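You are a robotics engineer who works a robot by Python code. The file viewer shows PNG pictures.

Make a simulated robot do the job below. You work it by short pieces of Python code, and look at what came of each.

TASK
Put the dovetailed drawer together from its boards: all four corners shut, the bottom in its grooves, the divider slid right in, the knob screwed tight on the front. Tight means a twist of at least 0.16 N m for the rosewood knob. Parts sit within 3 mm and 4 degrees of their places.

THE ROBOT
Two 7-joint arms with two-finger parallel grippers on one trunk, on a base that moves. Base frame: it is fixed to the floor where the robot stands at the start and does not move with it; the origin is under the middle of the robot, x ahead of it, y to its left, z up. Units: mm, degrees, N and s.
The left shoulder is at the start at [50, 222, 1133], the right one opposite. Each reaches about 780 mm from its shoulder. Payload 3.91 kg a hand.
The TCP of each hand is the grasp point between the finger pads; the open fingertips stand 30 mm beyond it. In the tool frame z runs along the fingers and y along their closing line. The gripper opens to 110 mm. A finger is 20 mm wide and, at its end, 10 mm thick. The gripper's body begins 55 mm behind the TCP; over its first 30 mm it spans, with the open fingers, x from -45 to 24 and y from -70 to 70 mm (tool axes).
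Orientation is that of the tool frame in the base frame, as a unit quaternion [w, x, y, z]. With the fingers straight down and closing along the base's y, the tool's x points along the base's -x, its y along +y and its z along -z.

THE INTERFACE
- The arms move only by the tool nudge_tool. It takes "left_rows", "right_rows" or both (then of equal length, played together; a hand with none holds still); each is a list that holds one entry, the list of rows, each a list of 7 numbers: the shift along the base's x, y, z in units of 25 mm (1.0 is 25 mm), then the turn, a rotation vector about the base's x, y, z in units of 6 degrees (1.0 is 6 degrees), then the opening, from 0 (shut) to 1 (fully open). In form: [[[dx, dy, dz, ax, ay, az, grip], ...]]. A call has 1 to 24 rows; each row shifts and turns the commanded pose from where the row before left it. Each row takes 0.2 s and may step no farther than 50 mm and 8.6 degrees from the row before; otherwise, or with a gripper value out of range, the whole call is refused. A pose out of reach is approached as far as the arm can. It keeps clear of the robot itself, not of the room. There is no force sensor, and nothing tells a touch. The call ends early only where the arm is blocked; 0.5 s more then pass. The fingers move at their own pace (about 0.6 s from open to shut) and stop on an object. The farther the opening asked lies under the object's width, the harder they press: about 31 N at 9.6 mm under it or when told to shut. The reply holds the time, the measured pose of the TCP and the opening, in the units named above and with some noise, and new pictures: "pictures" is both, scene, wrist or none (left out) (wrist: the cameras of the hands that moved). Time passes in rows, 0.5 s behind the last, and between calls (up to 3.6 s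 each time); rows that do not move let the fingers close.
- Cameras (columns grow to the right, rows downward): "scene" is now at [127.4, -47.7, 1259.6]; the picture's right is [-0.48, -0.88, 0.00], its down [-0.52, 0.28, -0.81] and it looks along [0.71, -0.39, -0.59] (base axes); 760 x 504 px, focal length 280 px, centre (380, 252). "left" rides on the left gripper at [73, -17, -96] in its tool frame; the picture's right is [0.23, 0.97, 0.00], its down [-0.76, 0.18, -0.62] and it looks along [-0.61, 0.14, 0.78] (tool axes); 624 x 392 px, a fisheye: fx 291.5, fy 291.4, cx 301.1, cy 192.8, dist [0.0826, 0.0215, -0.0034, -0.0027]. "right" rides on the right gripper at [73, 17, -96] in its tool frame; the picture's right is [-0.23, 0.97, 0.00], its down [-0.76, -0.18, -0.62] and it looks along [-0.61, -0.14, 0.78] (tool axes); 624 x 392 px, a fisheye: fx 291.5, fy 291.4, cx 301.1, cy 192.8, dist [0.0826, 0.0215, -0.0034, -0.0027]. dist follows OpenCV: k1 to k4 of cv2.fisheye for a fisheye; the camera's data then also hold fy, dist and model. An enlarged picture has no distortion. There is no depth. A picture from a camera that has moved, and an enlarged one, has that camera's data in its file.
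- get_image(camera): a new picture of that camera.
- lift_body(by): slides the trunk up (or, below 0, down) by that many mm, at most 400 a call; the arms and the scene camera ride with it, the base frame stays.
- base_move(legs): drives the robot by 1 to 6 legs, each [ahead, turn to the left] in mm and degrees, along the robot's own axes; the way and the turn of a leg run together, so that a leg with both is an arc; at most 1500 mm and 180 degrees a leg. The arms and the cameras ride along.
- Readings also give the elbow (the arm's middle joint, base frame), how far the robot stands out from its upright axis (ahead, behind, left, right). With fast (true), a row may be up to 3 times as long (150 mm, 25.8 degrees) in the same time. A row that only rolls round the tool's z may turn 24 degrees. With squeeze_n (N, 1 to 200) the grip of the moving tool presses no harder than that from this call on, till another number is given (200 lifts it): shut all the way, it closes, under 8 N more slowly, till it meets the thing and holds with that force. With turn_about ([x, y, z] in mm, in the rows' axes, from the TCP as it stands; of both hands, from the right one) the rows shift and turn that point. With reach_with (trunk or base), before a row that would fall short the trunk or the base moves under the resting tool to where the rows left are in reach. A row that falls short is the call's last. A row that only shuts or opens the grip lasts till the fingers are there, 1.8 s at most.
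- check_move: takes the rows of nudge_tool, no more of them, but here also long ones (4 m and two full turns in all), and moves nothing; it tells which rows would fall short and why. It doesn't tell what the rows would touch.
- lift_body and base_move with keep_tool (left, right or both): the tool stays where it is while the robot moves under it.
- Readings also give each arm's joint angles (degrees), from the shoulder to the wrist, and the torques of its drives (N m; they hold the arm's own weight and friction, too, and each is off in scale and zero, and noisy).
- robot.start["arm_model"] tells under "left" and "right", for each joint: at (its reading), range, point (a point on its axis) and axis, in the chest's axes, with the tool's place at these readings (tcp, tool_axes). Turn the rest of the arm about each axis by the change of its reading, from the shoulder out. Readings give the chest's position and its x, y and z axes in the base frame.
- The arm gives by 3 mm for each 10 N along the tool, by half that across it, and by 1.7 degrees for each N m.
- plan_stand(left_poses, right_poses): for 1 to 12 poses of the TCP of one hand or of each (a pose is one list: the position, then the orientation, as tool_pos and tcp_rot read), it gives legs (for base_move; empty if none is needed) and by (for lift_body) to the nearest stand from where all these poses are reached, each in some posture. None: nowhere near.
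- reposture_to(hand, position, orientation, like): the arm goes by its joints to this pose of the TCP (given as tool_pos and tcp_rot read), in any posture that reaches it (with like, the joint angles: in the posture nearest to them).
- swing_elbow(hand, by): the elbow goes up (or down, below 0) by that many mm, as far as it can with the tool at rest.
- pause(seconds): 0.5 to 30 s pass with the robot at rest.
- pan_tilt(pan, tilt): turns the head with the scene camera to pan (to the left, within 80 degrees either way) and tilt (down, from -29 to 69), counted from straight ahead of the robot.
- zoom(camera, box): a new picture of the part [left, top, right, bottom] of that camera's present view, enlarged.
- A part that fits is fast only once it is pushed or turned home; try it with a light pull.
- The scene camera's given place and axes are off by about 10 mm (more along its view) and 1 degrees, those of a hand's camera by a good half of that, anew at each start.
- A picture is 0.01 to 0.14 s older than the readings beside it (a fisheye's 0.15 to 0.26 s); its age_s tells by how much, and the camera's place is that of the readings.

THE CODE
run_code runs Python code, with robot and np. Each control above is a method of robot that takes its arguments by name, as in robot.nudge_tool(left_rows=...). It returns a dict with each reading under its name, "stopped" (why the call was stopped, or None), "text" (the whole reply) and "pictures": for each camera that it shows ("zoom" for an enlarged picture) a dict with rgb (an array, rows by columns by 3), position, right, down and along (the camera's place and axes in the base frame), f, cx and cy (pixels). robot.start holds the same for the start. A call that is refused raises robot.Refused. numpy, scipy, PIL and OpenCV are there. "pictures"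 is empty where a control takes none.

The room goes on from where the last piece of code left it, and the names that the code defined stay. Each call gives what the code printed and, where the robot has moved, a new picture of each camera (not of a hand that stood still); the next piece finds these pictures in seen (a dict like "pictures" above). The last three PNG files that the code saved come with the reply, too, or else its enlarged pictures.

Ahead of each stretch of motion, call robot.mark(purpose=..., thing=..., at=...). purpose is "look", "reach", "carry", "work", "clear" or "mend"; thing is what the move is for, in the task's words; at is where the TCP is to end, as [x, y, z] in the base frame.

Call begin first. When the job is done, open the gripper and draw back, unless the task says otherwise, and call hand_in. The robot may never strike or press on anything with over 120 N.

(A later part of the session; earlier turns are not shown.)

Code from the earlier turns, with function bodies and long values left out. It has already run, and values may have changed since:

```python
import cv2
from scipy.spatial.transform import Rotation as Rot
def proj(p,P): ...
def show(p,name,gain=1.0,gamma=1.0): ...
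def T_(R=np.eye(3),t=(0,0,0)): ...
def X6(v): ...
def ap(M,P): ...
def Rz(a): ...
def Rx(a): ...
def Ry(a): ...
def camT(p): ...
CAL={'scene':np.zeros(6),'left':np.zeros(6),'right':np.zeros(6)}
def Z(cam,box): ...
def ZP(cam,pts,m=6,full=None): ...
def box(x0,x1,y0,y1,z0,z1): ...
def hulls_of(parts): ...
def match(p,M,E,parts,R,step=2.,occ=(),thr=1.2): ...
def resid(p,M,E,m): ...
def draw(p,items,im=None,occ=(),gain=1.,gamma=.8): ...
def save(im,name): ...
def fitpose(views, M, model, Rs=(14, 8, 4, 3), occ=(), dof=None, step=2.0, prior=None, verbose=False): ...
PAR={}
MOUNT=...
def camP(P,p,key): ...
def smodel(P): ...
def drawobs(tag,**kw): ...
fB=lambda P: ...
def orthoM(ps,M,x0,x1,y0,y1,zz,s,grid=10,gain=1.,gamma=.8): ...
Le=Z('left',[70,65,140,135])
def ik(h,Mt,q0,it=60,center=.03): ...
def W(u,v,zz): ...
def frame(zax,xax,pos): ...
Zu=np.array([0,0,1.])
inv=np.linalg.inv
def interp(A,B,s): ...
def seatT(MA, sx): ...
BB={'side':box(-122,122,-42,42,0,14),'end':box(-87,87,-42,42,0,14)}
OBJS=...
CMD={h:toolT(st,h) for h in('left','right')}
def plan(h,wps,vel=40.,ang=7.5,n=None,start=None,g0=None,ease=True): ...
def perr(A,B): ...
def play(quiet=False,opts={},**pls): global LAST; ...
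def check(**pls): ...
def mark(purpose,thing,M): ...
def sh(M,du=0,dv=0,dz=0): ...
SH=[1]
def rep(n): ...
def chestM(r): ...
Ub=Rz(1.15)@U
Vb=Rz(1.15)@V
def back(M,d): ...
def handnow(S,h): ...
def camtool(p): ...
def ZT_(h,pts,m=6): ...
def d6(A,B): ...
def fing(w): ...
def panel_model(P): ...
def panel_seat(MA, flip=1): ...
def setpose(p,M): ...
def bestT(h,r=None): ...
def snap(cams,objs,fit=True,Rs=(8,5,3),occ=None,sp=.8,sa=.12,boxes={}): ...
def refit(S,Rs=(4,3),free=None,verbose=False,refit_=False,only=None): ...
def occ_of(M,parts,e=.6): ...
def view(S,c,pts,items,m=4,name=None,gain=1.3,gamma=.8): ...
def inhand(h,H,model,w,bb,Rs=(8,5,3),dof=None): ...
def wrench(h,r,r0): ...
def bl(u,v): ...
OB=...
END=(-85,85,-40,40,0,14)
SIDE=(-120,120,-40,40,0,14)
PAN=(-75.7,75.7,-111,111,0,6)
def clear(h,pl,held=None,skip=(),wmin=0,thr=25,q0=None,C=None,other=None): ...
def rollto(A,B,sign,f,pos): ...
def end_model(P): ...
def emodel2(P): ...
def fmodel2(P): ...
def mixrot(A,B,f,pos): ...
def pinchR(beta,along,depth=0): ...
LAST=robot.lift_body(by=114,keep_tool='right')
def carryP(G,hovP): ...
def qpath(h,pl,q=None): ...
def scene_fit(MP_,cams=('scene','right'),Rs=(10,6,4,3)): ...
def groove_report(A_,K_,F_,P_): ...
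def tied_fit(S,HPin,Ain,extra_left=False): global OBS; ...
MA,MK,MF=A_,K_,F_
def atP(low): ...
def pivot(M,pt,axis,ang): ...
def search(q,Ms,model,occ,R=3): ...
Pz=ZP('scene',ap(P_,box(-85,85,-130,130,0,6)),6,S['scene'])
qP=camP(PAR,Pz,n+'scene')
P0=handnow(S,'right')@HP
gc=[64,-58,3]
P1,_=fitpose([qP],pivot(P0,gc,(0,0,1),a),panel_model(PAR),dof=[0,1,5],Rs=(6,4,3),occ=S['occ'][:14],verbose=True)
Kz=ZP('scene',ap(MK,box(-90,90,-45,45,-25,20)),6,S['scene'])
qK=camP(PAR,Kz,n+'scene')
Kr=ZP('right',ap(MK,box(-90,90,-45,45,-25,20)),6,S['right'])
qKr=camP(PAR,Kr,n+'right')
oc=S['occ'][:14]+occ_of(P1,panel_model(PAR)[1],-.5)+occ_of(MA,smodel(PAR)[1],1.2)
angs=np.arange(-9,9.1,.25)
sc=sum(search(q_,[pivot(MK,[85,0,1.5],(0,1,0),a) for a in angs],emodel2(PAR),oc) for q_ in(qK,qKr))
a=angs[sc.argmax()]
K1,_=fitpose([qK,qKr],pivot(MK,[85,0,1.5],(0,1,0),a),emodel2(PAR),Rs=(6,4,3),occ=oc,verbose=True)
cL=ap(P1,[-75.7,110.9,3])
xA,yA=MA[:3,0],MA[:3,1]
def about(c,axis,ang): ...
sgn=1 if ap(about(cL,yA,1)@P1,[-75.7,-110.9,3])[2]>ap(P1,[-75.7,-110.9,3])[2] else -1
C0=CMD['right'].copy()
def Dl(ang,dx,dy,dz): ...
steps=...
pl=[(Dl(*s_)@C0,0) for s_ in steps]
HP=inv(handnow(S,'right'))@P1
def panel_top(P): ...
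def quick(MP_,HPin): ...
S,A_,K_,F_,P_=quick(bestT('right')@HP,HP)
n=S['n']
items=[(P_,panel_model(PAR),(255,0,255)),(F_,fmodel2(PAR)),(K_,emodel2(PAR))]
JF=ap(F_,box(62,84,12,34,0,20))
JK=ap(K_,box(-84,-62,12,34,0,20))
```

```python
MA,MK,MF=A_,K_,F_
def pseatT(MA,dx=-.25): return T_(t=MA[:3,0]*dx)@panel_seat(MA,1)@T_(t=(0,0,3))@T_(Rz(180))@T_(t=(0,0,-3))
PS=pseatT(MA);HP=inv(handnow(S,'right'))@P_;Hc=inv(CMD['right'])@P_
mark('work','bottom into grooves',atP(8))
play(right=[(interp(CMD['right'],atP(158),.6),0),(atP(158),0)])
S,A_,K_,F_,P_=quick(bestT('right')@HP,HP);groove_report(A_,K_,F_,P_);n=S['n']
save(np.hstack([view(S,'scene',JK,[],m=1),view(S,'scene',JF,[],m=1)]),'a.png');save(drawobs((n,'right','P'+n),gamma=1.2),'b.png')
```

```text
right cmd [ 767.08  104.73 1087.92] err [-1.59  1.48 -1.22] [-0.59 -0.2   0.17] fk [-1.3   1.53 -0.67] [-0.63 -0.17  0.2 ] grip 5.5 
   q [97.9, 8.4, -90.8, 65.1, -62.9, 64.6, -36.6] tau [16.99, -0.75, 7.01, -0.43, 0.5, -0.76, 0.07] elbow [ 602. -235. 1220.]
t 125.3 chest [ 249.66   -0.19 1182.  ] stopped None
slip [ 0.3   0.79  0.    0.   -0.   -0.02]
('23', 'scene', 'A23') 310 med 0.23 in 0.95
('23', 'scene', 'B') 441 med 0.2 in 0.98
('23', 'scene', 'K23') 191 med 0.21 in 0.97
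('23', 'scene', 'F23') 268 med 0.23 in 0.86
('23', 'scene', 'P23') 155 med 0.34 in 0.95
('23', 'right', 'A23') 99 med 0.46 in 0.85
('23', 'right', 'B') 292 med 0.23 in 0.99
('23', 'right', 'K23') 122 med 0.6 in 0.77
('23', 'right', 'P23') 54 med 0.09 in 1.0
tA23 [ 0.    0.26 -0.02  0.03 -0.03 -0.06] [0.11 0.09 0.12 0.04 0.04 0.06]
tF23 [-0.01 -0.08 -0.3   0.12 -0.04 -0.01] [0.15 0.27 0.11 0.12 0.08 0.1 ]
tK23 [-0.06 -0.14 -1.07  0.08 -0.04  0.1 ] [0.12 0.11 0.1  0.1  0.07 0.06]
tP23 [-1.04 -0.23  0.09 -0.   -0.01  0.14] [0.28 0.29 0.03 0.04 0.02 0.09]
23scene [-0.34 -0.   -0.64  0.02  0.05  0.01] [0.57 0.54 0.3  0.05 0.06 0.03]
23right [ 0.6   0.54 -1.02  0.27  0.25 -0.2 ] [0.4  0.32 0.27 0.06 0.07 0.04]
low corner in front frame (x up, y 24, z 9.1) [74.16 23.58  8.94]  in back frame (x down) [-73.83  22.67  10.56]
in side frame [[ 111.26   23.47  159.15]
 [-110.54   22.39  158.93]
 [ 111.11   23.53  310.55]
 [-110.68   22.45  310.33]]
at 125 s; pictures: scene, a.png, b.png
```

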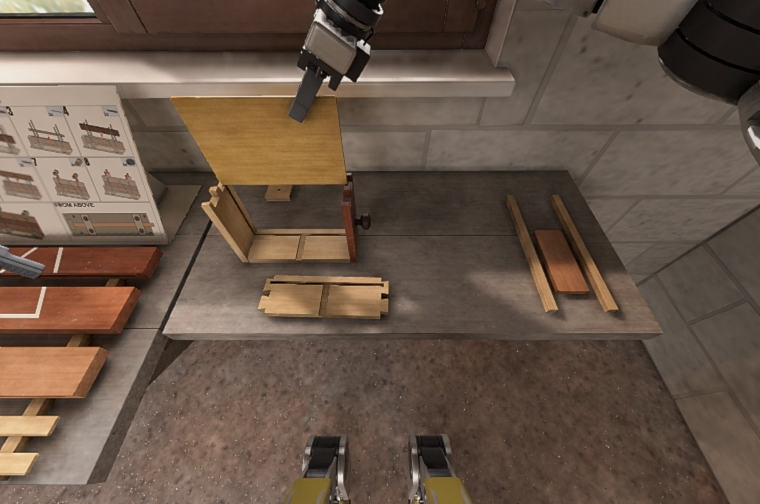

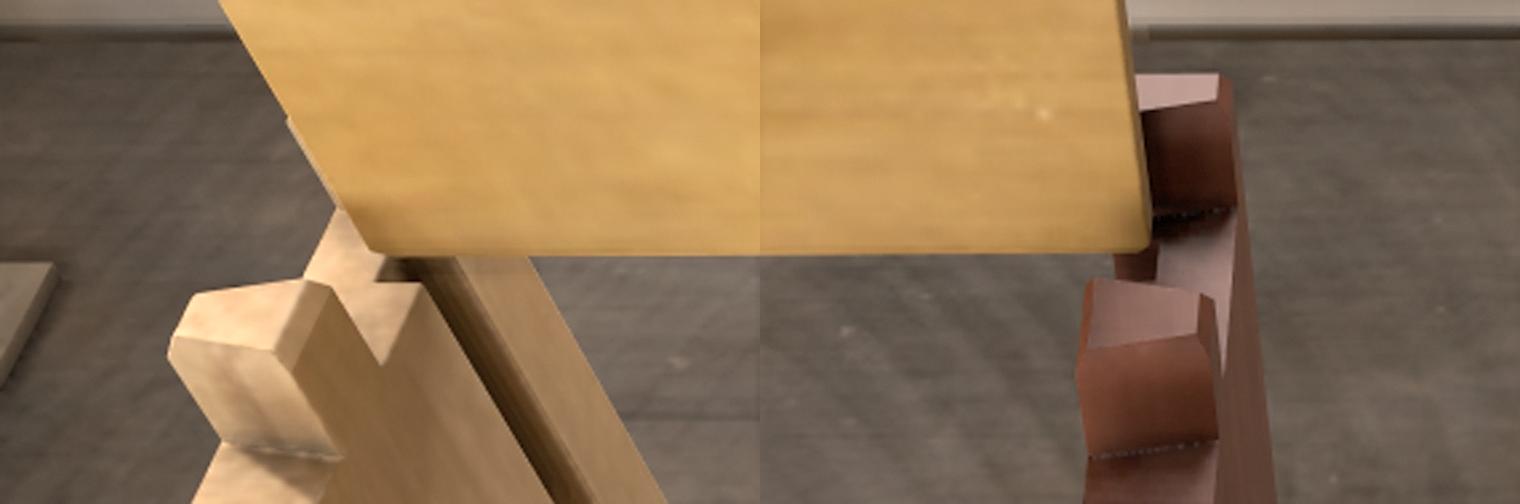

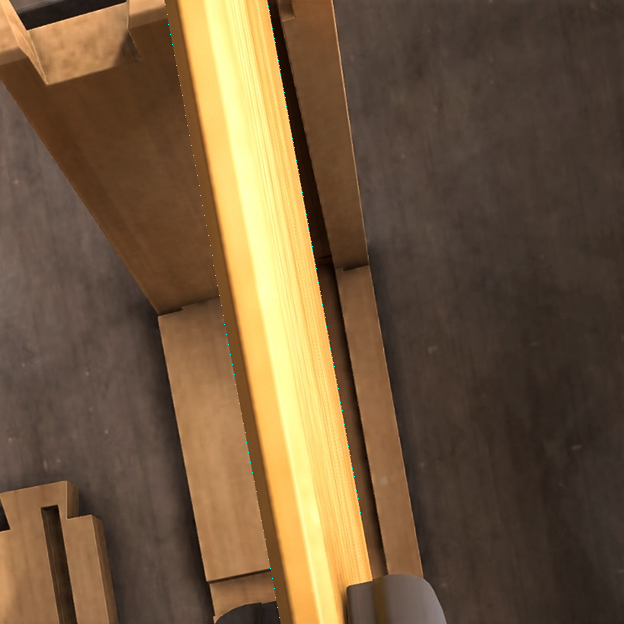

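```python
MA,MK,MF=A_,K_,F_
PS=pseatT(MA,-.3);HP=inv(handnow(S,'right'))@P_;Hc=inv(CMD['right'])@P_
print(perr(atP(158.3),CMD['right']))
play(right=[(atP(158.3),0)])
S,A_,K_,F_,P_=quick(bestT('right')@HP,HP);groove_report(A_,K_,F_,P_);n=S['n']
save(np.hstack([view(S,'scene',JK,[],m=1),view(S,'scene',JF,[],m=1)]),'a.png');save(drawobs((n,'right','P'+n),gamma=1.2),'b.png')
```

```text
(array([ 0.43,  0.43, -0.81]), array([ 0.06, -0.02, -0.28]))
right cmd [ 767.51  105.15 1087.11] err [-1.98  0.96 -0.81] [-0.37 -0.22  0.5 ] fk [-1.36  1.13 -0.19] [-0.26 -0.21  0.43] grip 5.5 
   q [97.7, 8.6, -90.7, 65.3, -62.9, 64.2, -36.7] tau [16.22, -0.58, 7.47, -0.66, 0.55, -0.73, 0.04] elbow [ 604. -237. 1224.]
t 125.8 chest [ 249.7    -0.28 1182.  ] stopped None
slip [-0.03 -0.21  0.    0.   -0.   -0.07]
('24', 'scene', 'A24') 309 med 0.35 in 0.94
('24', 'scene', 'B') 441 med 0.17 in 0.98
('24', 'scene', 'K24') 188 med 0.22 in 0.94
('24', 'scene', 'F24') 268 med 0.25 in 0.86
('24', 'scene', 'P24') 155 med 0.22 in 0.97
('24', 'right', 'A24') 100 med 0.32 in 0.92
('24', 'right', 'B') 301 med 0.17 in 1.0
('24', 'right', 'K24') 128 med 0.47 in 0.91
('24', 'right', 'P24') 54 med 0.08 in 1.0
tA24 [-0.02 -0.2   0.04  0.02  0.    0.03] [0.11 0.09 0.12 0.04 0.04 0.06]
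tF24 [-0.02 -0.07 -0.33  0.13  0.02 -0.01] [0.15 0.27 0.11 0.12 0.08 0.1 ]
tK24 [-0.05 -0.04 -0.83  0.04  0.05  0.08] [0.12 0.11 0.1  0.1  0.07 0.06]
tP24 [-0.05 -0.21  0.01  0.01 -0.01 -0.12] [0.22 0.26 0.03 0.04 0.02 0.08]
24scene [-0.05 -0.38 -0.18 -0.03  0.    0.01] [0.55 0.54 0.29 0.05 0.06 0.03]
24right [ 0.45  0.43  0.2  -0.03 -0.11  0.06] [0.35 0.31 0.25 0.05 0.06 0.04]
low corner in front frame (x up, y 24, z 9.1) [72.21 24.12  9.52]  in back frame (x down) [-72.8   24.74   9.73]
in side frame [[ 110.78   24.02  157.2 ]
 [-111.01   24.58  157.88]
 [ 111.25   23.66  308.6 ]
 [-110.55   24.23  309.28]]
at 126 s; pictures: scene, a.png, b.png
```

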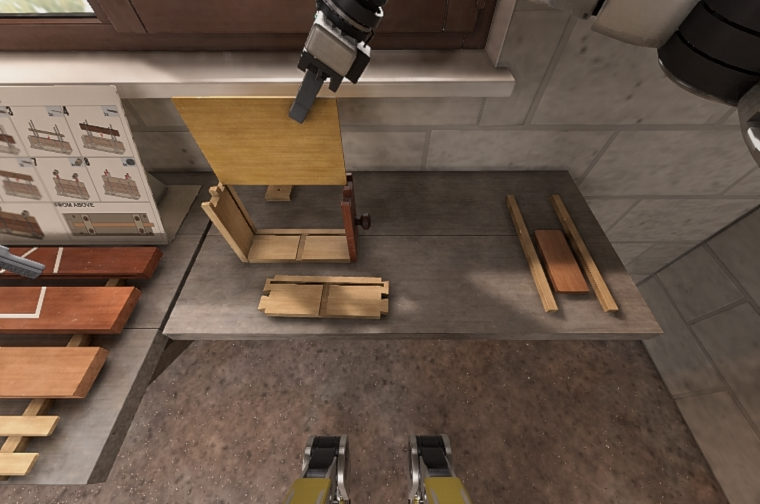

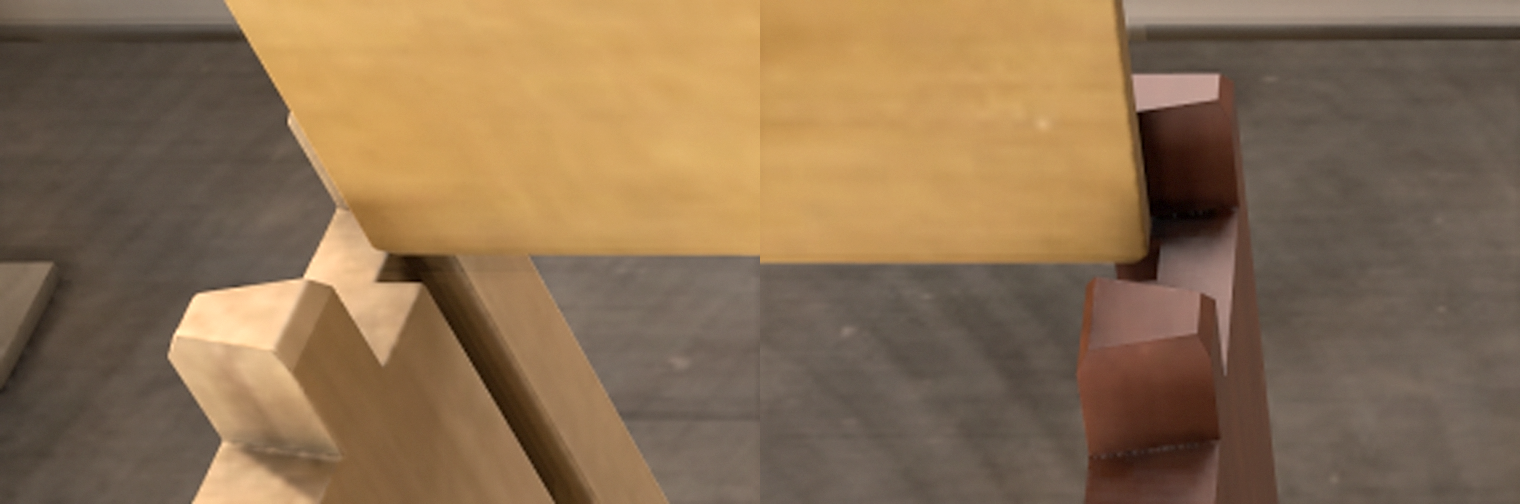

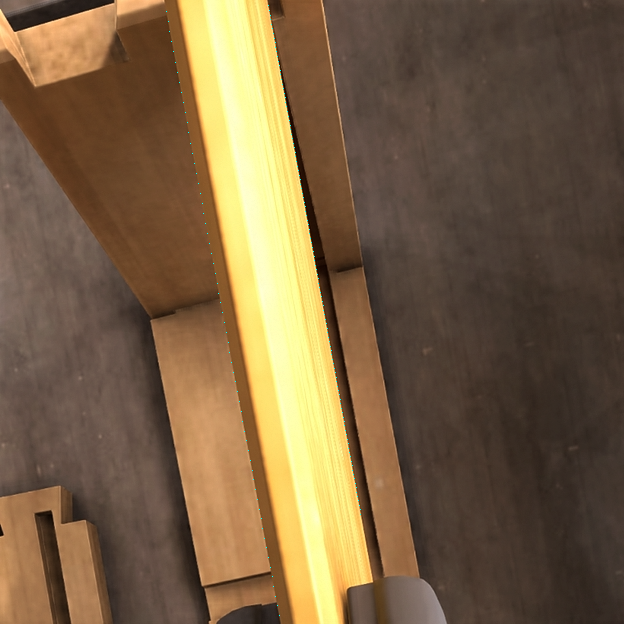

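```python
MA,MK,MF=A_,K_,F_;HP=inv(handnow(S,'right'))@P_;R_free=LAST
play(right=[(sh(CMD['right'],dz=-x),0) for x in(2,4.5,7)]);print(wrench('right',LAST,R_free))
S,A_,K_,F_,P_=quick(bestT('right')@HP,HP);groove_report(A_,K_,F_,P_);n=S['n']
save(np.hstack([view(S,'scene',JK,[],m=1),view(S,'scene',JF,[],m=1)]),'a.png')
```

```text
right cmd [ 767.51  105.15 1080.11] err [-1.65  1.44 -1.51] [-0.46 -0.16  0.52] fk [-1.25  0.92 -2.  ] [-0.39 -0.23  0.47] grip 5.5 
   q [96.9, 8.7, -91.1, 65.6, -63.4, 63.5, -36.9] tau [16.45, -0.04, 7.05, -0.46, 0.48, -0.73, 0.05] elbow [ 600. -242. 1217.]
t 126.7 chest [ 249.66   -0.19 1182.  ] stopped None
(array([-0.64, -1.13, -0.06]), array([ 0.09, -0.14, -0.11]))
slip [ 1.33  1.07 -0.   -0.   -0.   -0.07]
('25', 'scene', 'A25') 313 med 0.34 in 0.93
('25', 'scene', 'B') 439 med 0.25 in 0.99
('25', 'scene', 'K25') 188 med 0.25 in 0.93
('25', 'scene', 'F25') 269 med 0.23 in 0.88
('25', 'scene', 'P25') 153 med 0.26 in 0.95
('25', 'right', 'A25') 84 med 0.36 in 0.9
('25', 'right', 'B') 305 med 0.33 in 0.92
('25', 'right', 'K25') 129 med 0.5 in 0.9
('25', 'right', 'P25') 54 med 0.1 in 1.0
tA25 [-0.02 -0.28  0.23 -0.    0.01  0.05] [0.11 0.09 0.12 0.04 0.04 0.06]
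tF25 [-0.01 -0.06 -0.24  0.08 -0.03 -0.01] [0.15 0.27 0.11 0.12 0.08 0.1 ]
tK25 [-0.23  0.02 -0.9   0.05 -0.01 -0.01] [0.12 0.11 0.1  0.1  0.07 0.06]
tP25 [-0.05 -0.69 -0.1   0.03  0.04  0.19] [0.22 0.26 0.03 0.04 0.02 0.09]
25scene [-0.23 -0.88 -0.54 -0.07  0.02 -0.03] [0.56 0.54 0.3  0.05 0.06 0.03]
25right [0.78 0.06 0.26 0.05 0.09 0.2 ] [0.36 0.31 0.24 0.06 0.07 0.04]
low corner in front frame (x up, y 24, z 9.1) [65.01 23.77 10.  ]  in back frame (x down) [-65.23  24.43   9.27]
in side frame [[ 110.18   23.69  150.  ]
 [-111.62   24.46  150.45]
 [ 110.49   23.82  301.4 ]
 [-111.31   24.58  301.85]]
at 127 s; pictures: scene, right, a.png
```

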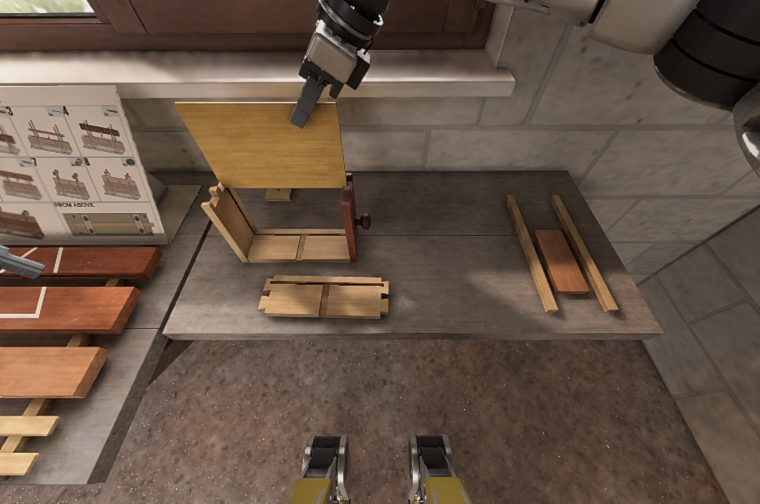

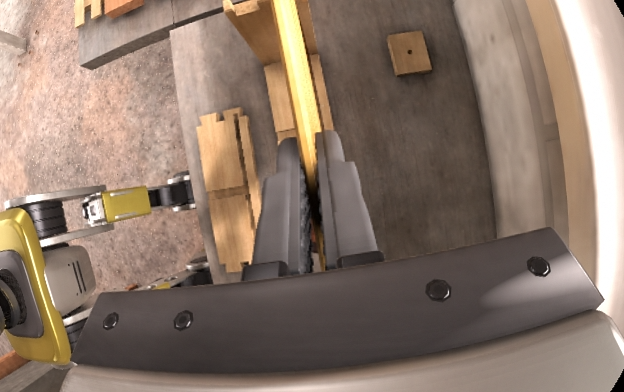

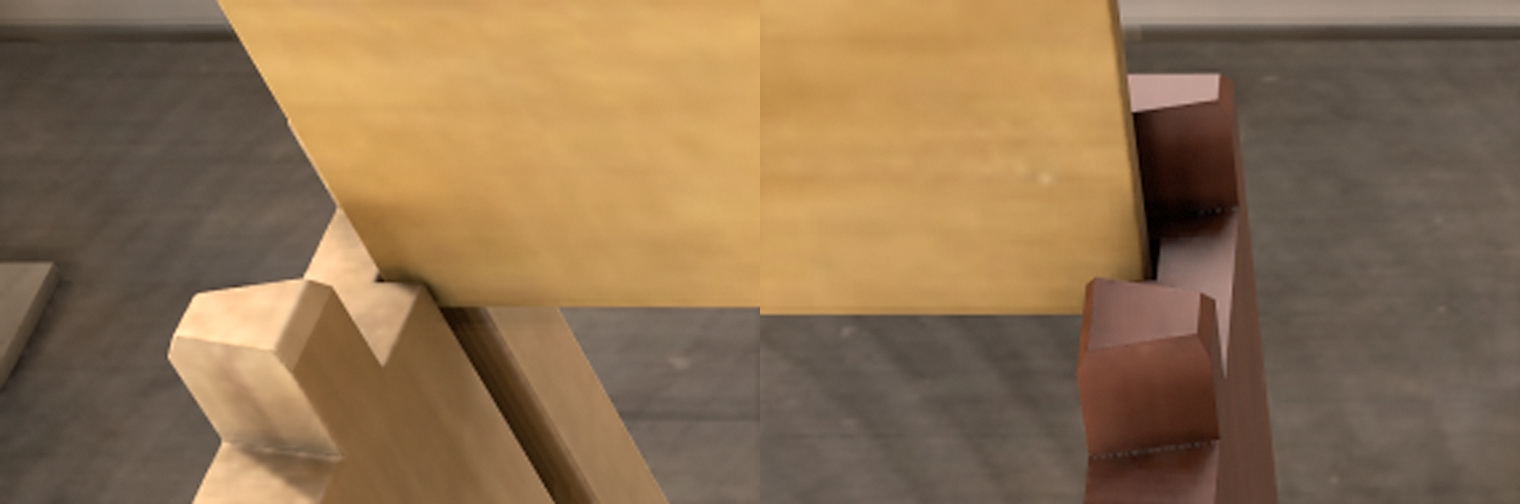

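```python
MA,MK,MF=A_,K_,F_;HP=inv(handnow(S,'right'))@P_;Hc=inv(CMD['right'])@P_;PS=pseatT(MA,-.2)
pl=[(interp(sh(CMD['right'],dz=x-150.2),atP(x),min(1,(150-x)/40)),0) for x in(144,132,116,98,80,62,46,32,23,18)]
mark('work','bottom into grooves',atP(8))
play(right=pl);print(wrench('right',LAST,R_free))
S,A_,K_,F_,P_=quick(bestT('right')@HP,HP);groove_report(A_,K_,F_,P_);n=S['n']
items=[(P_,panel_model(PAR),(255,0,255)),(F_,fmodel2(PAR)),(K_,emodel2(PAR)),(A_,smodel(PAR),(0,255,0))]
view(S,'scene',ap(A_,box(-122,122,-42,42,0,170)),items,name='a.png');
```

```text
right cmd [767.38 104.87 948.03] err [-0.97  1.2  -1.73] [-0.25 -0.17  0.3 ] fk [-1.15  0.57 -1.38] [-0.26 -0.16  0.26] grip 5.5 
   q [83.6, 8.1, -95.8, 64.2, -69.6, 52.9, -42.3] tau [16.89, -0.8, 6.87, 0.74, 0.47, -0.69, 0.06] elbow [ 603. -233. 1146.]
t 128.9 chest [ 249.66   -0.19 1182.  ] stopped None
(array([-3.43, -0.78,  1.22]), array([-0.14, -0.51, -0.37]))
slip [ 0.1   1.15  0.   -0.   -0.   -0.15]
('26', 'scene', 'A26') 272 med 0.41 in 0.81
('26', 'scene', 'B') 441 med 0.21 in 0.99
('26', 'scene', 'K26') 148 med 0.31 in 0.91
('26', 'scene', 'F26') 238 med 0.3 in 0.84
('26', 'scene', 'P26') 74 med 1.24 in 0.47
('26', 'right', 'A26') 125 med 0.46 in 0.84
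('26', 'right', 'B') 296 med 0.2 in 1.0
('26', 'right', 'K26') 69 med 0.42 in 0.91
('26', 'right', 'P26') 53 med 0.07 in 1.0
tA26 [-0.03  0.27 -0.04  0.   -0.02 -0.03] [0.11 0.09 0.12 0.04 0.04 0.06]
tF26 [-0.01 -0.1  -0.34  0.05  0.03 -0.  ] [0.15 0.27 0.11 0.13 0.09 0.1 ]
tK26 [-0.11 -0.07 -1.07  0.1   0.05  0.07] [0.12 0.12 0.11 0.12 0.08 0.07]
tP26 [-1.2  -0.1   0.25 -0.08  0.04 -0.82] [0.25 0.34 0.03 0.04 0.02 0.13]
26scene [-0.01  0.32 -0.57  0.05  0.   -0.01] [0.6  0.57 0.32 0.06 0.06 0.03]
26right [ 2.44  0.18 -0.96  0.03  0.16  0.12] [0.33 0.21 0.21 0.06 0.07 0.05]
low corner in front frame (x up, y 24, z 9.1) [-67.67  23.66  12.82]  in back frame (x down) [63.17 24.36  6.8 ]
in side frame [[ 107.46   23.56   17.32]
 [-114.29   24.36   21.97]
 [ 110.64   23.66  168.69]
 [-111.11   24.46  173.34]]
at 129 s; pictures: scene, right, a.png
```

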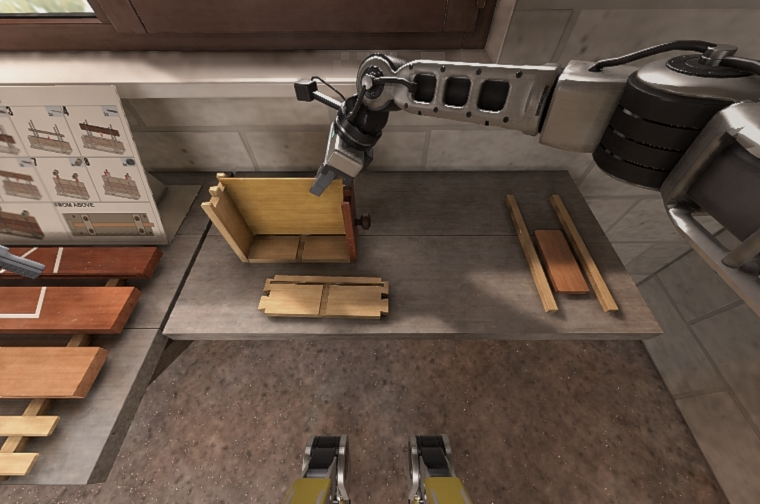

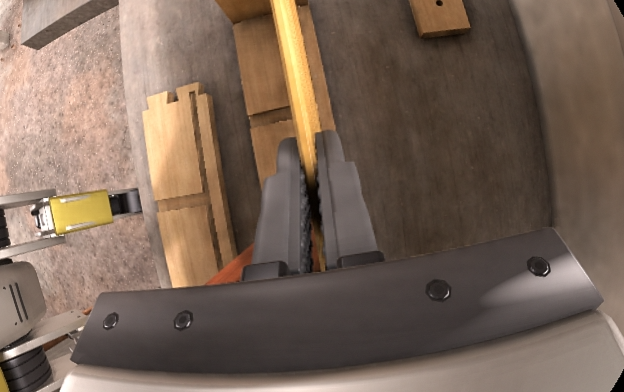

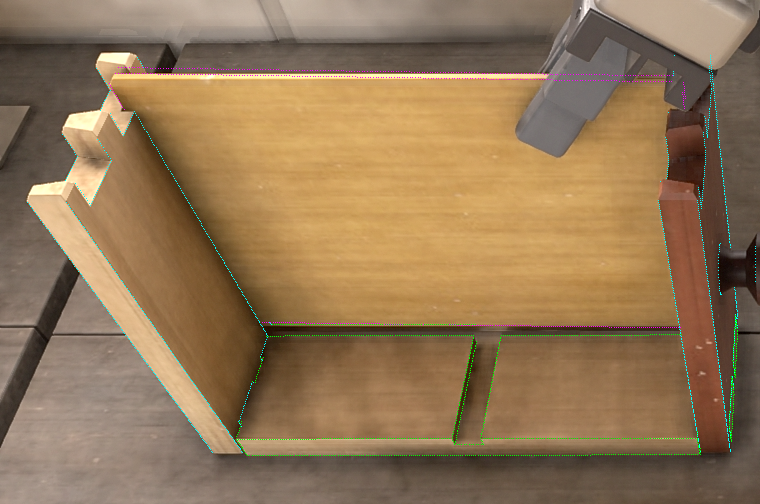

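```python
OB.update(A=(MA,SIDE),back=(MK,END),front=(MF,END))
pl=[(sh(CMD['right'],dz=-x),0) for x in(3,6,9,11.5)]
clear('right',pl,skip=['panel'],wmin=6,thr=30)
play(right=pl);print(wrench('right',LAST,R_free))
n=str(SH[0]+1);S=snap(['scene'],{'scene':['B','knob']});refit(S,free=[n+'scene'])
Mpl=T_(t=MA[:3,0]*0)@pseatT(MA,0)
p=ZP('scene',ap(MA,box(-122,122,15,35,10,170)),4,S['scene']);q=camP(PAR,p,n+'scene')
Mface=MA@T_(Rx(90),(0,21,0))
save(orthoM([q],Mface,-125,125,0,180,0,5,10,1.2),'a.png')
```

```text
right 4 rows; ik err 0.0 end q [ 82.   8. -95.  63. -70.  53. -43.] {('finger', 'front'): (np.float64(10.7), 3), ('body', 'front'): (np.float64(11.5), 3)}
right cmd [767.38 104.87 936.53] err [-0.88  1.02  1.77] [-0.25 -0.17  0.3 ] fk [-0.84  1.63  1.92] [-0.27 -0.2   0.2 ] grip 5.5 
   q [82.7, 7.8, -96.0, 63.4, -69.8, 52.4, -43.0] tau [13.54, -1.15, 4.37, -0.21, 0.03, -0.26, -0.02] elbow [ 600. -232. 1142.]
t 129.9 chest [ 249.03    0.96 1181.8 ] stopped None
(array([-0.85,  1.34, -6.63]), array([-0.26, -0.25, -0.1 ]))
at 130 s; pictures: scene, right, a.png
```

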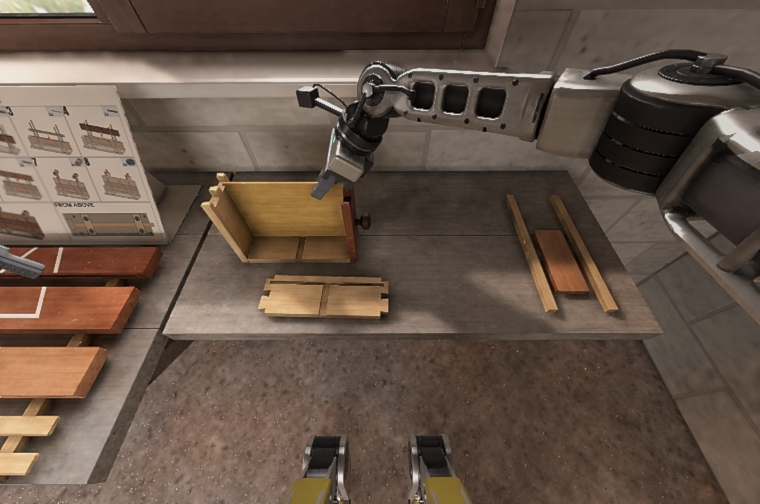

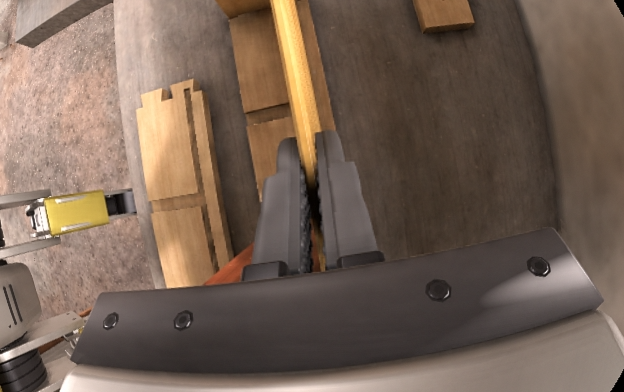

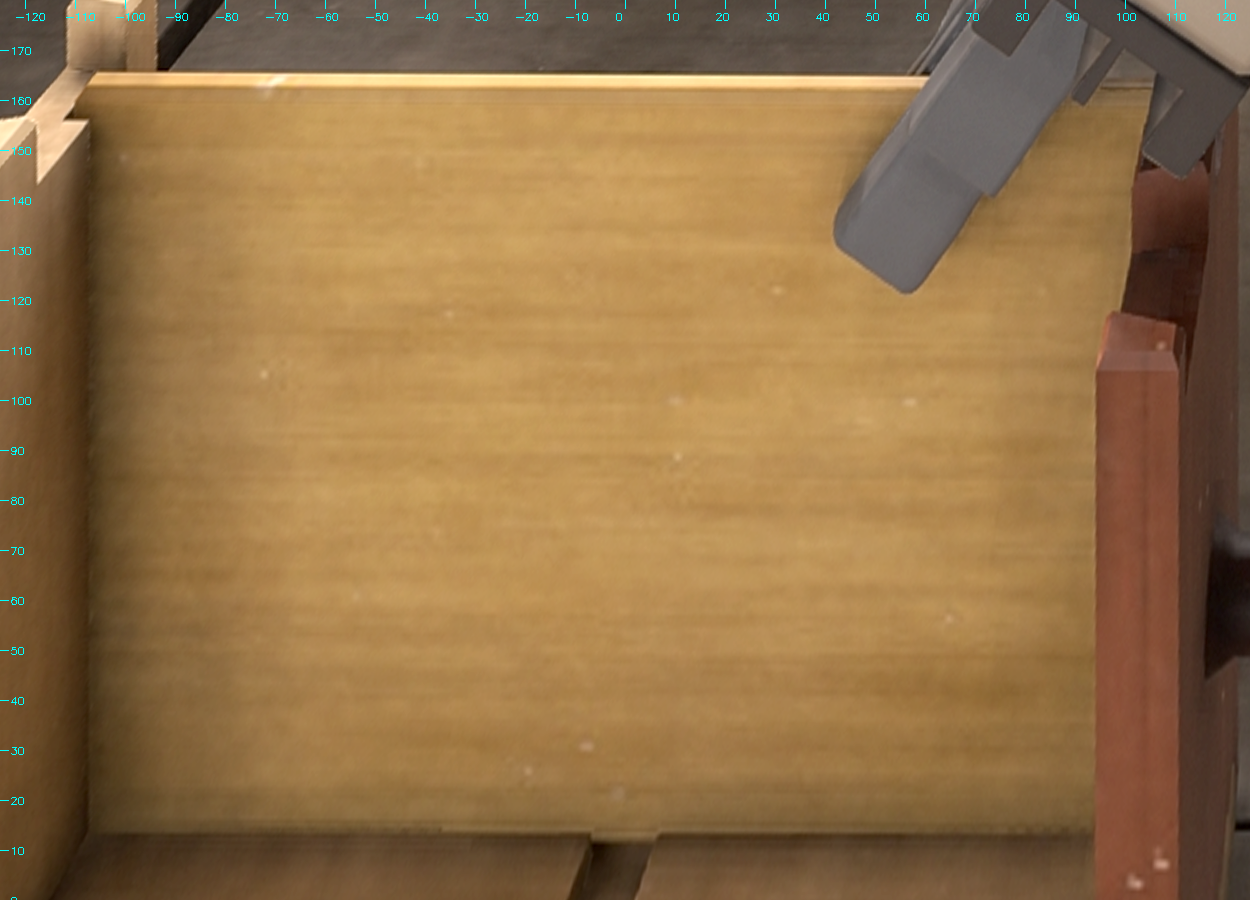

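```python
q0=camP(PAR,Le,'0left');Mb=fB(PAR)
ims=[]
for dep in(5,6):
    E=np.array([((112,20.5,14-dep),(112,27.5,14-dep)),((90,27.5,14-dep),(112,27.5,14-dep)),((112,27.5,14),(112,27.5,14-dep))],float)
    im=draw(q0,[(Mb,(E,[box(0,1,0,1,0,1)]))],gain=1.3);c=proj(q0,ap(Mb,[108,24,14])).astype(int)
    ims.append(cv2.resize(im[c[1]-50:c[1]+50,c[0]-50:c[0]+70],None,fx=5,fy=5,interpolation=cv2.INTER_CUBIC))
save(np.hstack(ims),'a.png')
p=ZP('scene',ap(MA,box(-16,16,10,28,5,22)),1,S['scene']);show(p,'b.png',1.6,.8)
```

```text
at 130 s; pictures: a.png, b.png
```

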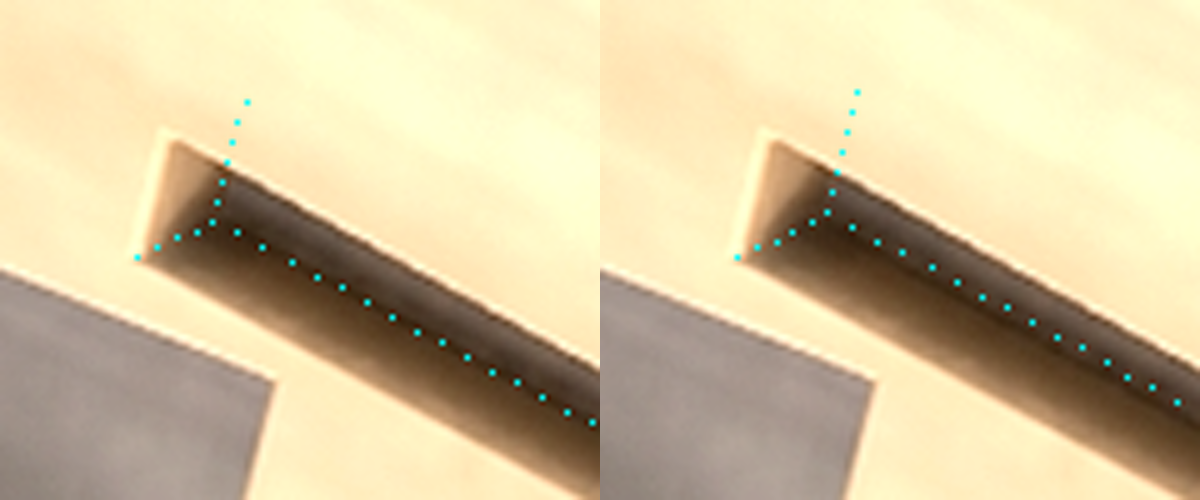

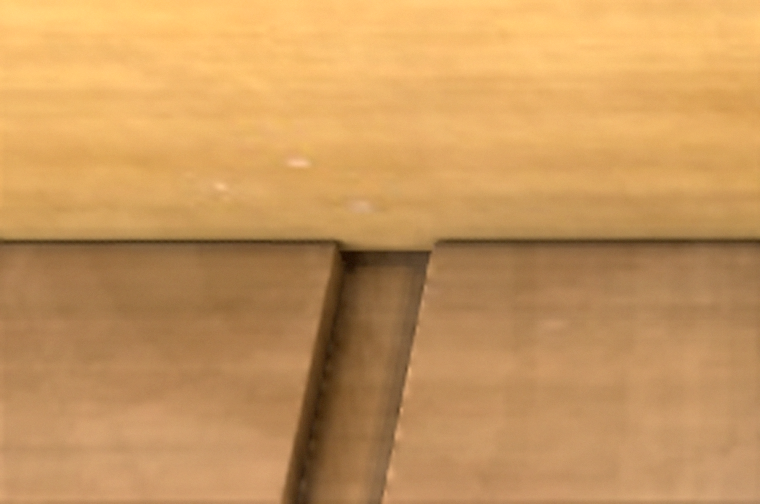

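```python
MPn=pseatT(MA,0)@T_(t=(1.5,0,0));OB['panel']=(MPn,PAN)
CMD['right']=sh(bestT('right'),dz=-3)
gBR=frame([0,0,-1],[-1,0,0],[29,0,32.2]);gBL=frame([0,0,1],[-1,0,0],[0,0,-8])
gBw=fB(PAR)@gBR;preB=sh(gBw,dz=24);A=CMD['right']
wr=[(back(A,52),34),(mixrot(A,preB,.4,W(690,65,1012)),60),(mixrot(A,preB,.9,W(614,74,975)),92),(sh(preB,-3,0,50),96),(preB,96)]
plA=[(sh(A,dz=2),32)]+plan('right',wr,vel=36,ang=8,g0=32)
q=clear('right',plA[1:]+plan('right',[(gBw,92)],start=preB,g0=96),q0=LAST['right_joint angles'],thr=30);check(right=plA)
# handover
MBh=T_(np.stack([-Zu,Ub,-Vb],1),W(585,62,1020));print(np.linalg.det(MBh[:3,:3]))
hR=MBh@gBR;hL=MBh@gBL;preL=back(hL,60)
plB=plan('right',[(sh(gBw,-4,0,30),0),(mixrot(gBw,hR,.35,W(598,55,905)),0),(hR,0)],start=gBw,g0=0,vel=35,ang=8)
q=clear('right',plB,held=(inv(gBR),SIDE),skip=['B'],wmin=80,q0=q,thr=30);qpath('right',plB[::2]+plB[-1:],ik('right',inv(chestM(LAST))@gBw,q)[0])
plL=plan('left',[(preL,100)],n=len(plB));ql=clear('left',plL+plan('left',[(hL,96)],start=preL,g0=100),skip=['lefthand'],thr=30);qpath('left',plL[::3]+plL[-1:])
SB=T_(t=-MA[:3,0]*.35)@MA@T_(Ry(180),(0,0,170));hovB=sh(SB,dz=19)@gBL
plC=plan('left',[(mixrot(hL,hovB,.1,hL[:3,3]+W(0,30,8)),0),(mixrot(hL,hovB,.75,W(610,165,1050)),0),(sh(hovB,-15,0,25),0),(hovB,0)],start=hL,g0=0,vel=35,ang=8)
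clear('left',plC,held=(inv(gBL),SIDE),skip=['B','lefthand'],wmin=80,q0=ql,thr=30);
```

```text
right 13 rows; ik err 0.0 end q [  83.   -4. -118.   81.  -93.   62.   -0.] {('finger', 'bench'): (np.float64(2.2), 12), ('finger', 'B'): (np.float64(6.0), 12), ('finger', 'panel'): (np.float64(11.2), 1), ('finger', 'front'): (np.float64(11.8), 1), ('body', 'front'): (np.float64(18.9), 11), ('finger', 'A'): (np.float64(25.2), 12)}
every row is in reach
1.0000000000000002
right 14 rows; ik err 0.0 end q [ 33.  43. -62. 115. -44.  29. -86.] {('held', 'bench'): (np.float64(14.9), 0), ('finger', 'bench'): (np.float64(17.1), 0), ('body', 'front'): (np.float64(26.9), 0)}
[  73.    1. -102.   83. -106.   76.   -2.] | [  74.   13.  -97.   99. -107.   69.    0.] | [  71.   25.  -93.  110. -108.   57.   -3.] | [  66.   34.  -89.  116. -105.   44.  -10.] | [ 60.  42. -85. 118. -94.  31. -26.] | [ 49.  45. -76. 118. -69.  24. -57.] | [ 33.  43. -61. 116. -51.  29. -80.] | [ 30.  42. -58. 115. -49.  31. -83.] | 
left 18 rows; ik err 0.0 end q [  69.   63.  -99.  119.    7.   34. -126.] {}
[ 95. 113. -88. 127. -56.  88. -75.] | [ 95. 107. -96. 127. -47.  75. -76.] | [  93.   98. -105.  126.  -35.   61.  -85.] | [  89.   86. -112.  122.  -16.   49. -103.] | [  79.   72. -110.  117.    6.   46. -125.] | [  76.   71. -108.  116.    8.   46. -126.] | 
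left 15 rows; ik err 0.0 end q [ 111.   29. -125.   87.  -69.   68.  -42.] {('held', 'back'): (np.float64(4.8), 14), ('held', 'front'): (np.float64(5.0), 14), ('held', 'panel'): (np.float64(14.1), 14), ('finger', 'panel'): (np.float64(14.3), 14)}
at 130 s; pictures: scene
```

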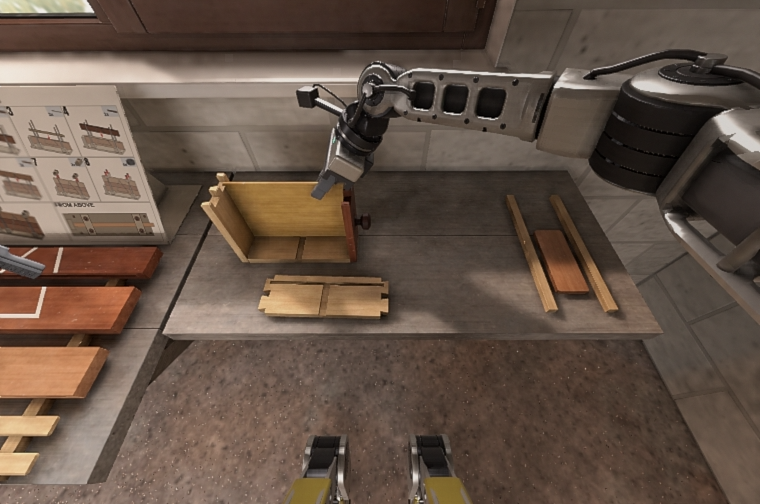

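```python
mark('reach','side',preB)
play(right=plA)
S=snap(['scene','right'],{'scene':['B','knob'],'right':['B']},Rs=(14,8,5,3),occ=occ_of(MK,emodel2(PAR)[1],0)+occ_of(MPn,panel_model(PAR)[1],0));n=S['n']
for it in range(3): refit(S,free=[n+'scene',n+'right'],refit_=it==0)
rep(n);print('true-CMD',*perr(handnow(S,'right'),CMD['right']));save(drawobs((n,'right','B')),'a.png')
```

```text
right cmd [620.12  79.64 835.27] err [-0.67  0.01  1.43] [-0.1   0.06 -0.04] fk [-0.25  0.78 -0.31] [-0.1   0.05 -0.05] grip 96.3 
   q [90.3, -5.5, -121.3, 83.9, -85.9, 59.0, 0.2] tau [13.98, -0.34, 5.66, 0.11, -0.04, -0.04, 0.05] elbow [ 600. -165. 1173.]
t 132.9 chest [ 249.56    0.98 1181.4 ] stopped None
('28', 'scene', 'B') 343 med 0.14 in 0.98
('28', 'scene', 'knob') 11 med 1.2 in 0.45
('28', 'right', 'B') 215 med 0.39 in 0.88
true-CMD [-1.03  0.94  0.31] [ 0.14  0.11 -0.12]
at 133 s; pictures: scene, right, a.png
```

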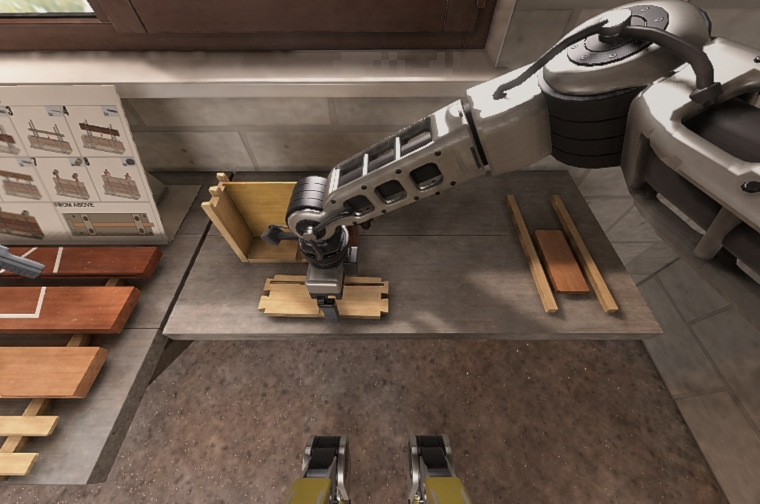

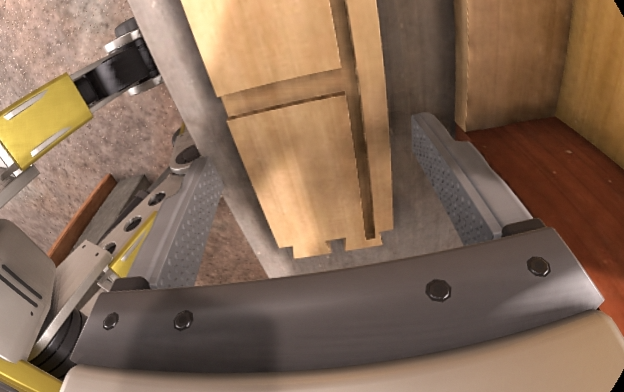

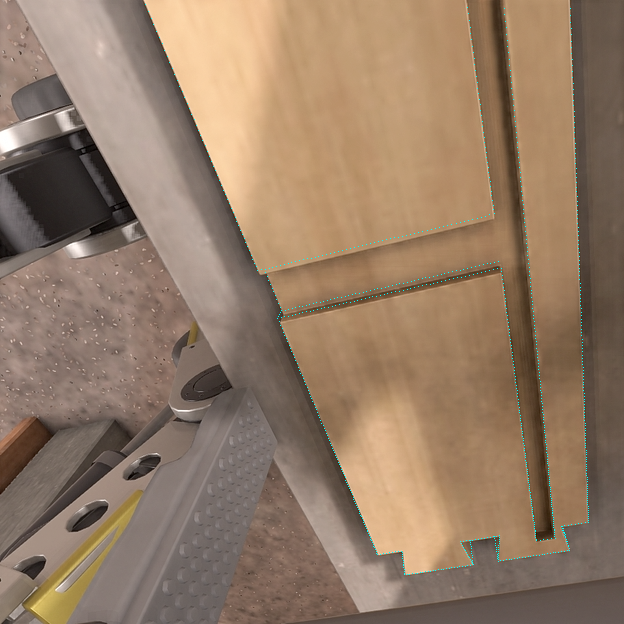

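```python
CMD['right']=sh(CMD['right'],-.8,.5,.2)
mark('reach','side',gBw)
play(right=plan('right',[(gBw,90)],n=3)+[(gBw,0)],quiet=True)
print(LAST['right_grip_width'])
plB=plan('right',[(sh(gBw,-4,0,30),0),(mixrot(gBw,hR,.35,W(598,55,905)),0),(hR,0)],vel=35,ang=7.5)
plL=plan('left',[(preL,100)],n=len(plB));print(len(plB));check(left=plL,right=plB)
mark('carry','side',hR)
play(left=plL,right=plB)
```

```text
79.3
15
every row is in reach
left cmd [ 583.64  129.99 1020.  ] err [-0.43  0.96  0.3 ] [-0.32  0.1  -0.01] fk [-1.18  0.87 -0.37] [-0.25  0.19  0.01] grip 99.3 
   q [76.7, 71.0, -108.9, 116.2, 8.4, 46.5, -126.9] tau [5.65, 0.86, 6.98, 2.6, 0.59, 0.33, -0.05] elbow [ 396.  501. 1152.]
right cmd [585.65  29.81 991.  ] err [-0.05 -0.31 -0.8 ] [-0.09  0.15 -0.01] fk [-0.07 -0.51 -1.74] [-0.11  0.12  0.05] grip 79.3 
   q [33.9, 43.7, -63.3, 114.8, -42.6, 28.5, -88.0] tau [9.89, 0.14, 5.16, 5.2, 0.65, -0.04, 0.04] elbow [ 442. -408.  999.]
t 138.4 chest [ 248.68    0.03 1182.6 ] stopped None
at 138 s; pictures: scene, right, left
```

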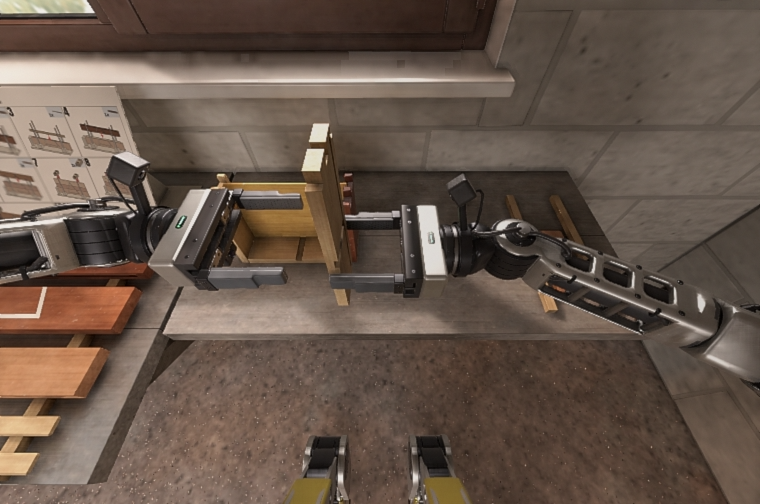

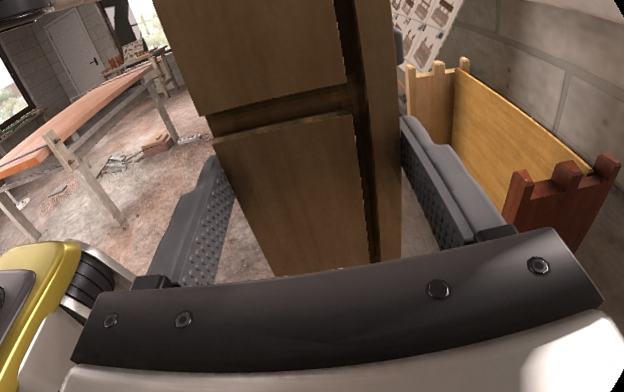

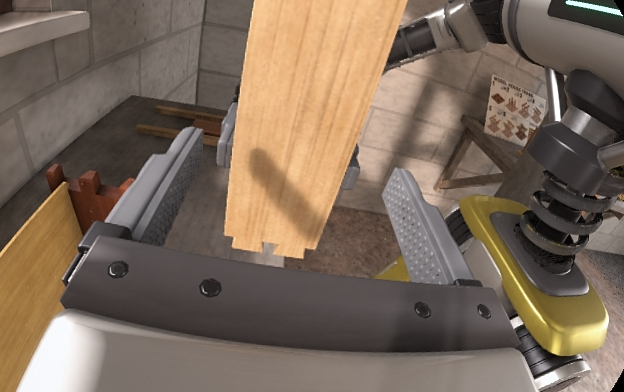

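```python
p=Z('left',[480,68,556,152]);show(p,'a.png',1.1,.9)
p=Z('left',[485,70,550,112]);show(p,'b.png',1.1,.9)
p=Z('left',[482,105,547,150]);show(p,'c.png',1.1,.9)
```

```text
at 138 s; pictures: a.png, b.png, c.png
```

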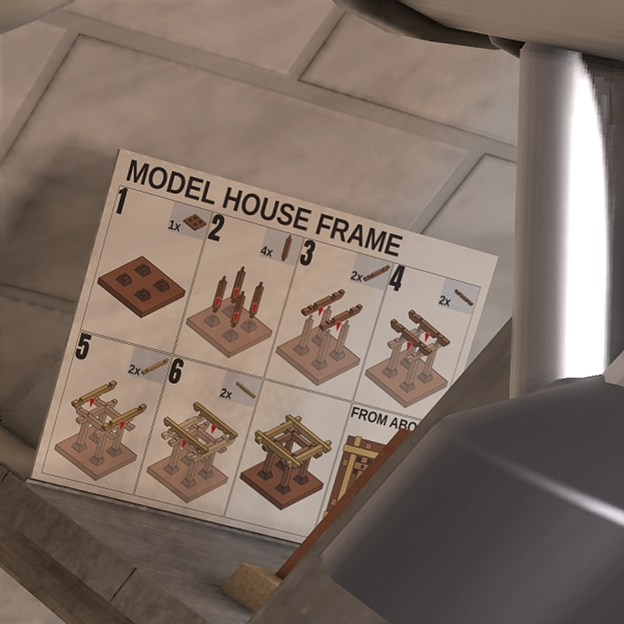

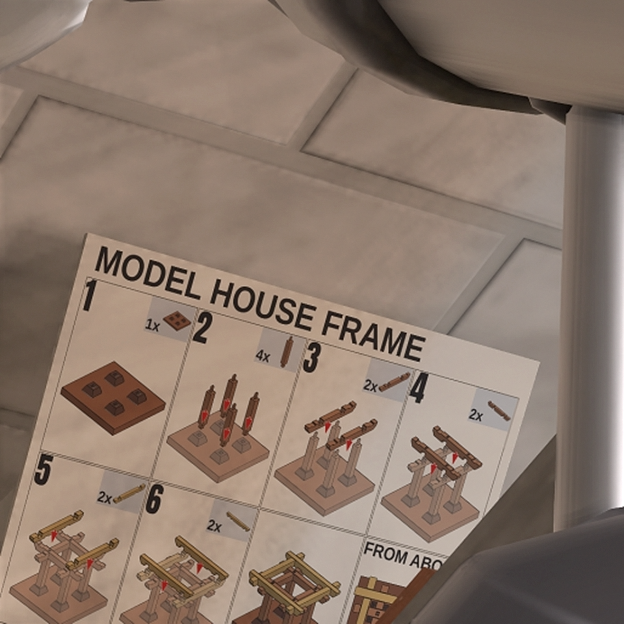

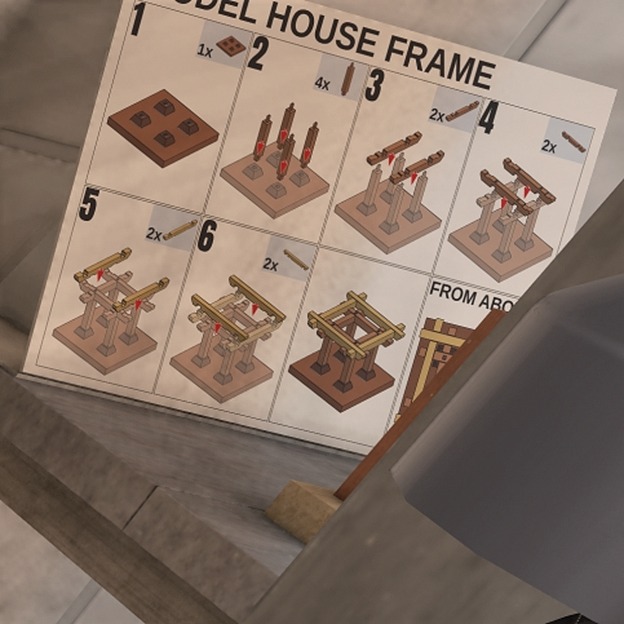

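```python
HBR,_=inhand('right',inv(gBR),smodel,79.3,'side',Rs=(14,8,5,3))
Bl=inv(bestT('left'))@bestT('right')@HBR
p=ZT_('left',ap(Bl,BB['side']),8);q=camtool(p)
Bl2,_=fitpose([q],Bl,smodel(PAR),Rs=(12,8,5,3),occ=fing(99)+hulls_of([ap(inv(bestT('left'))@bestT('right'),x) for x in[box(-11,11,*sorted([s*40,s*54]),-55,30) for s in(-1,1)]]),verbose=True);print(d6(Bl,Bl2))
save(draw(q,[(Bl2,smodel(PAR))]),'a.png')
hL=CMD['left']@interp(Bl,Bl2,.6)@gBL;print(perr(hL,CMD['left']))
plL=plan('left',[(hL,94)],vel=22);check(left=plL)
```

```text
n 144 med 0.22 in 0.96
moved in hand [ 1.22  0.09  0.33 -0.81  0.    0.06]
n 139 med 0.09 in 0.92
[-1.3  -0.5   2.37  0.98 -0.01 -0.  ]
(array([  2.02, -63.04,  -2.11]), array([ 0.15, -0.11,  0.25]))
every row is in reach
at 138 s; pictures: scene, a.png
```

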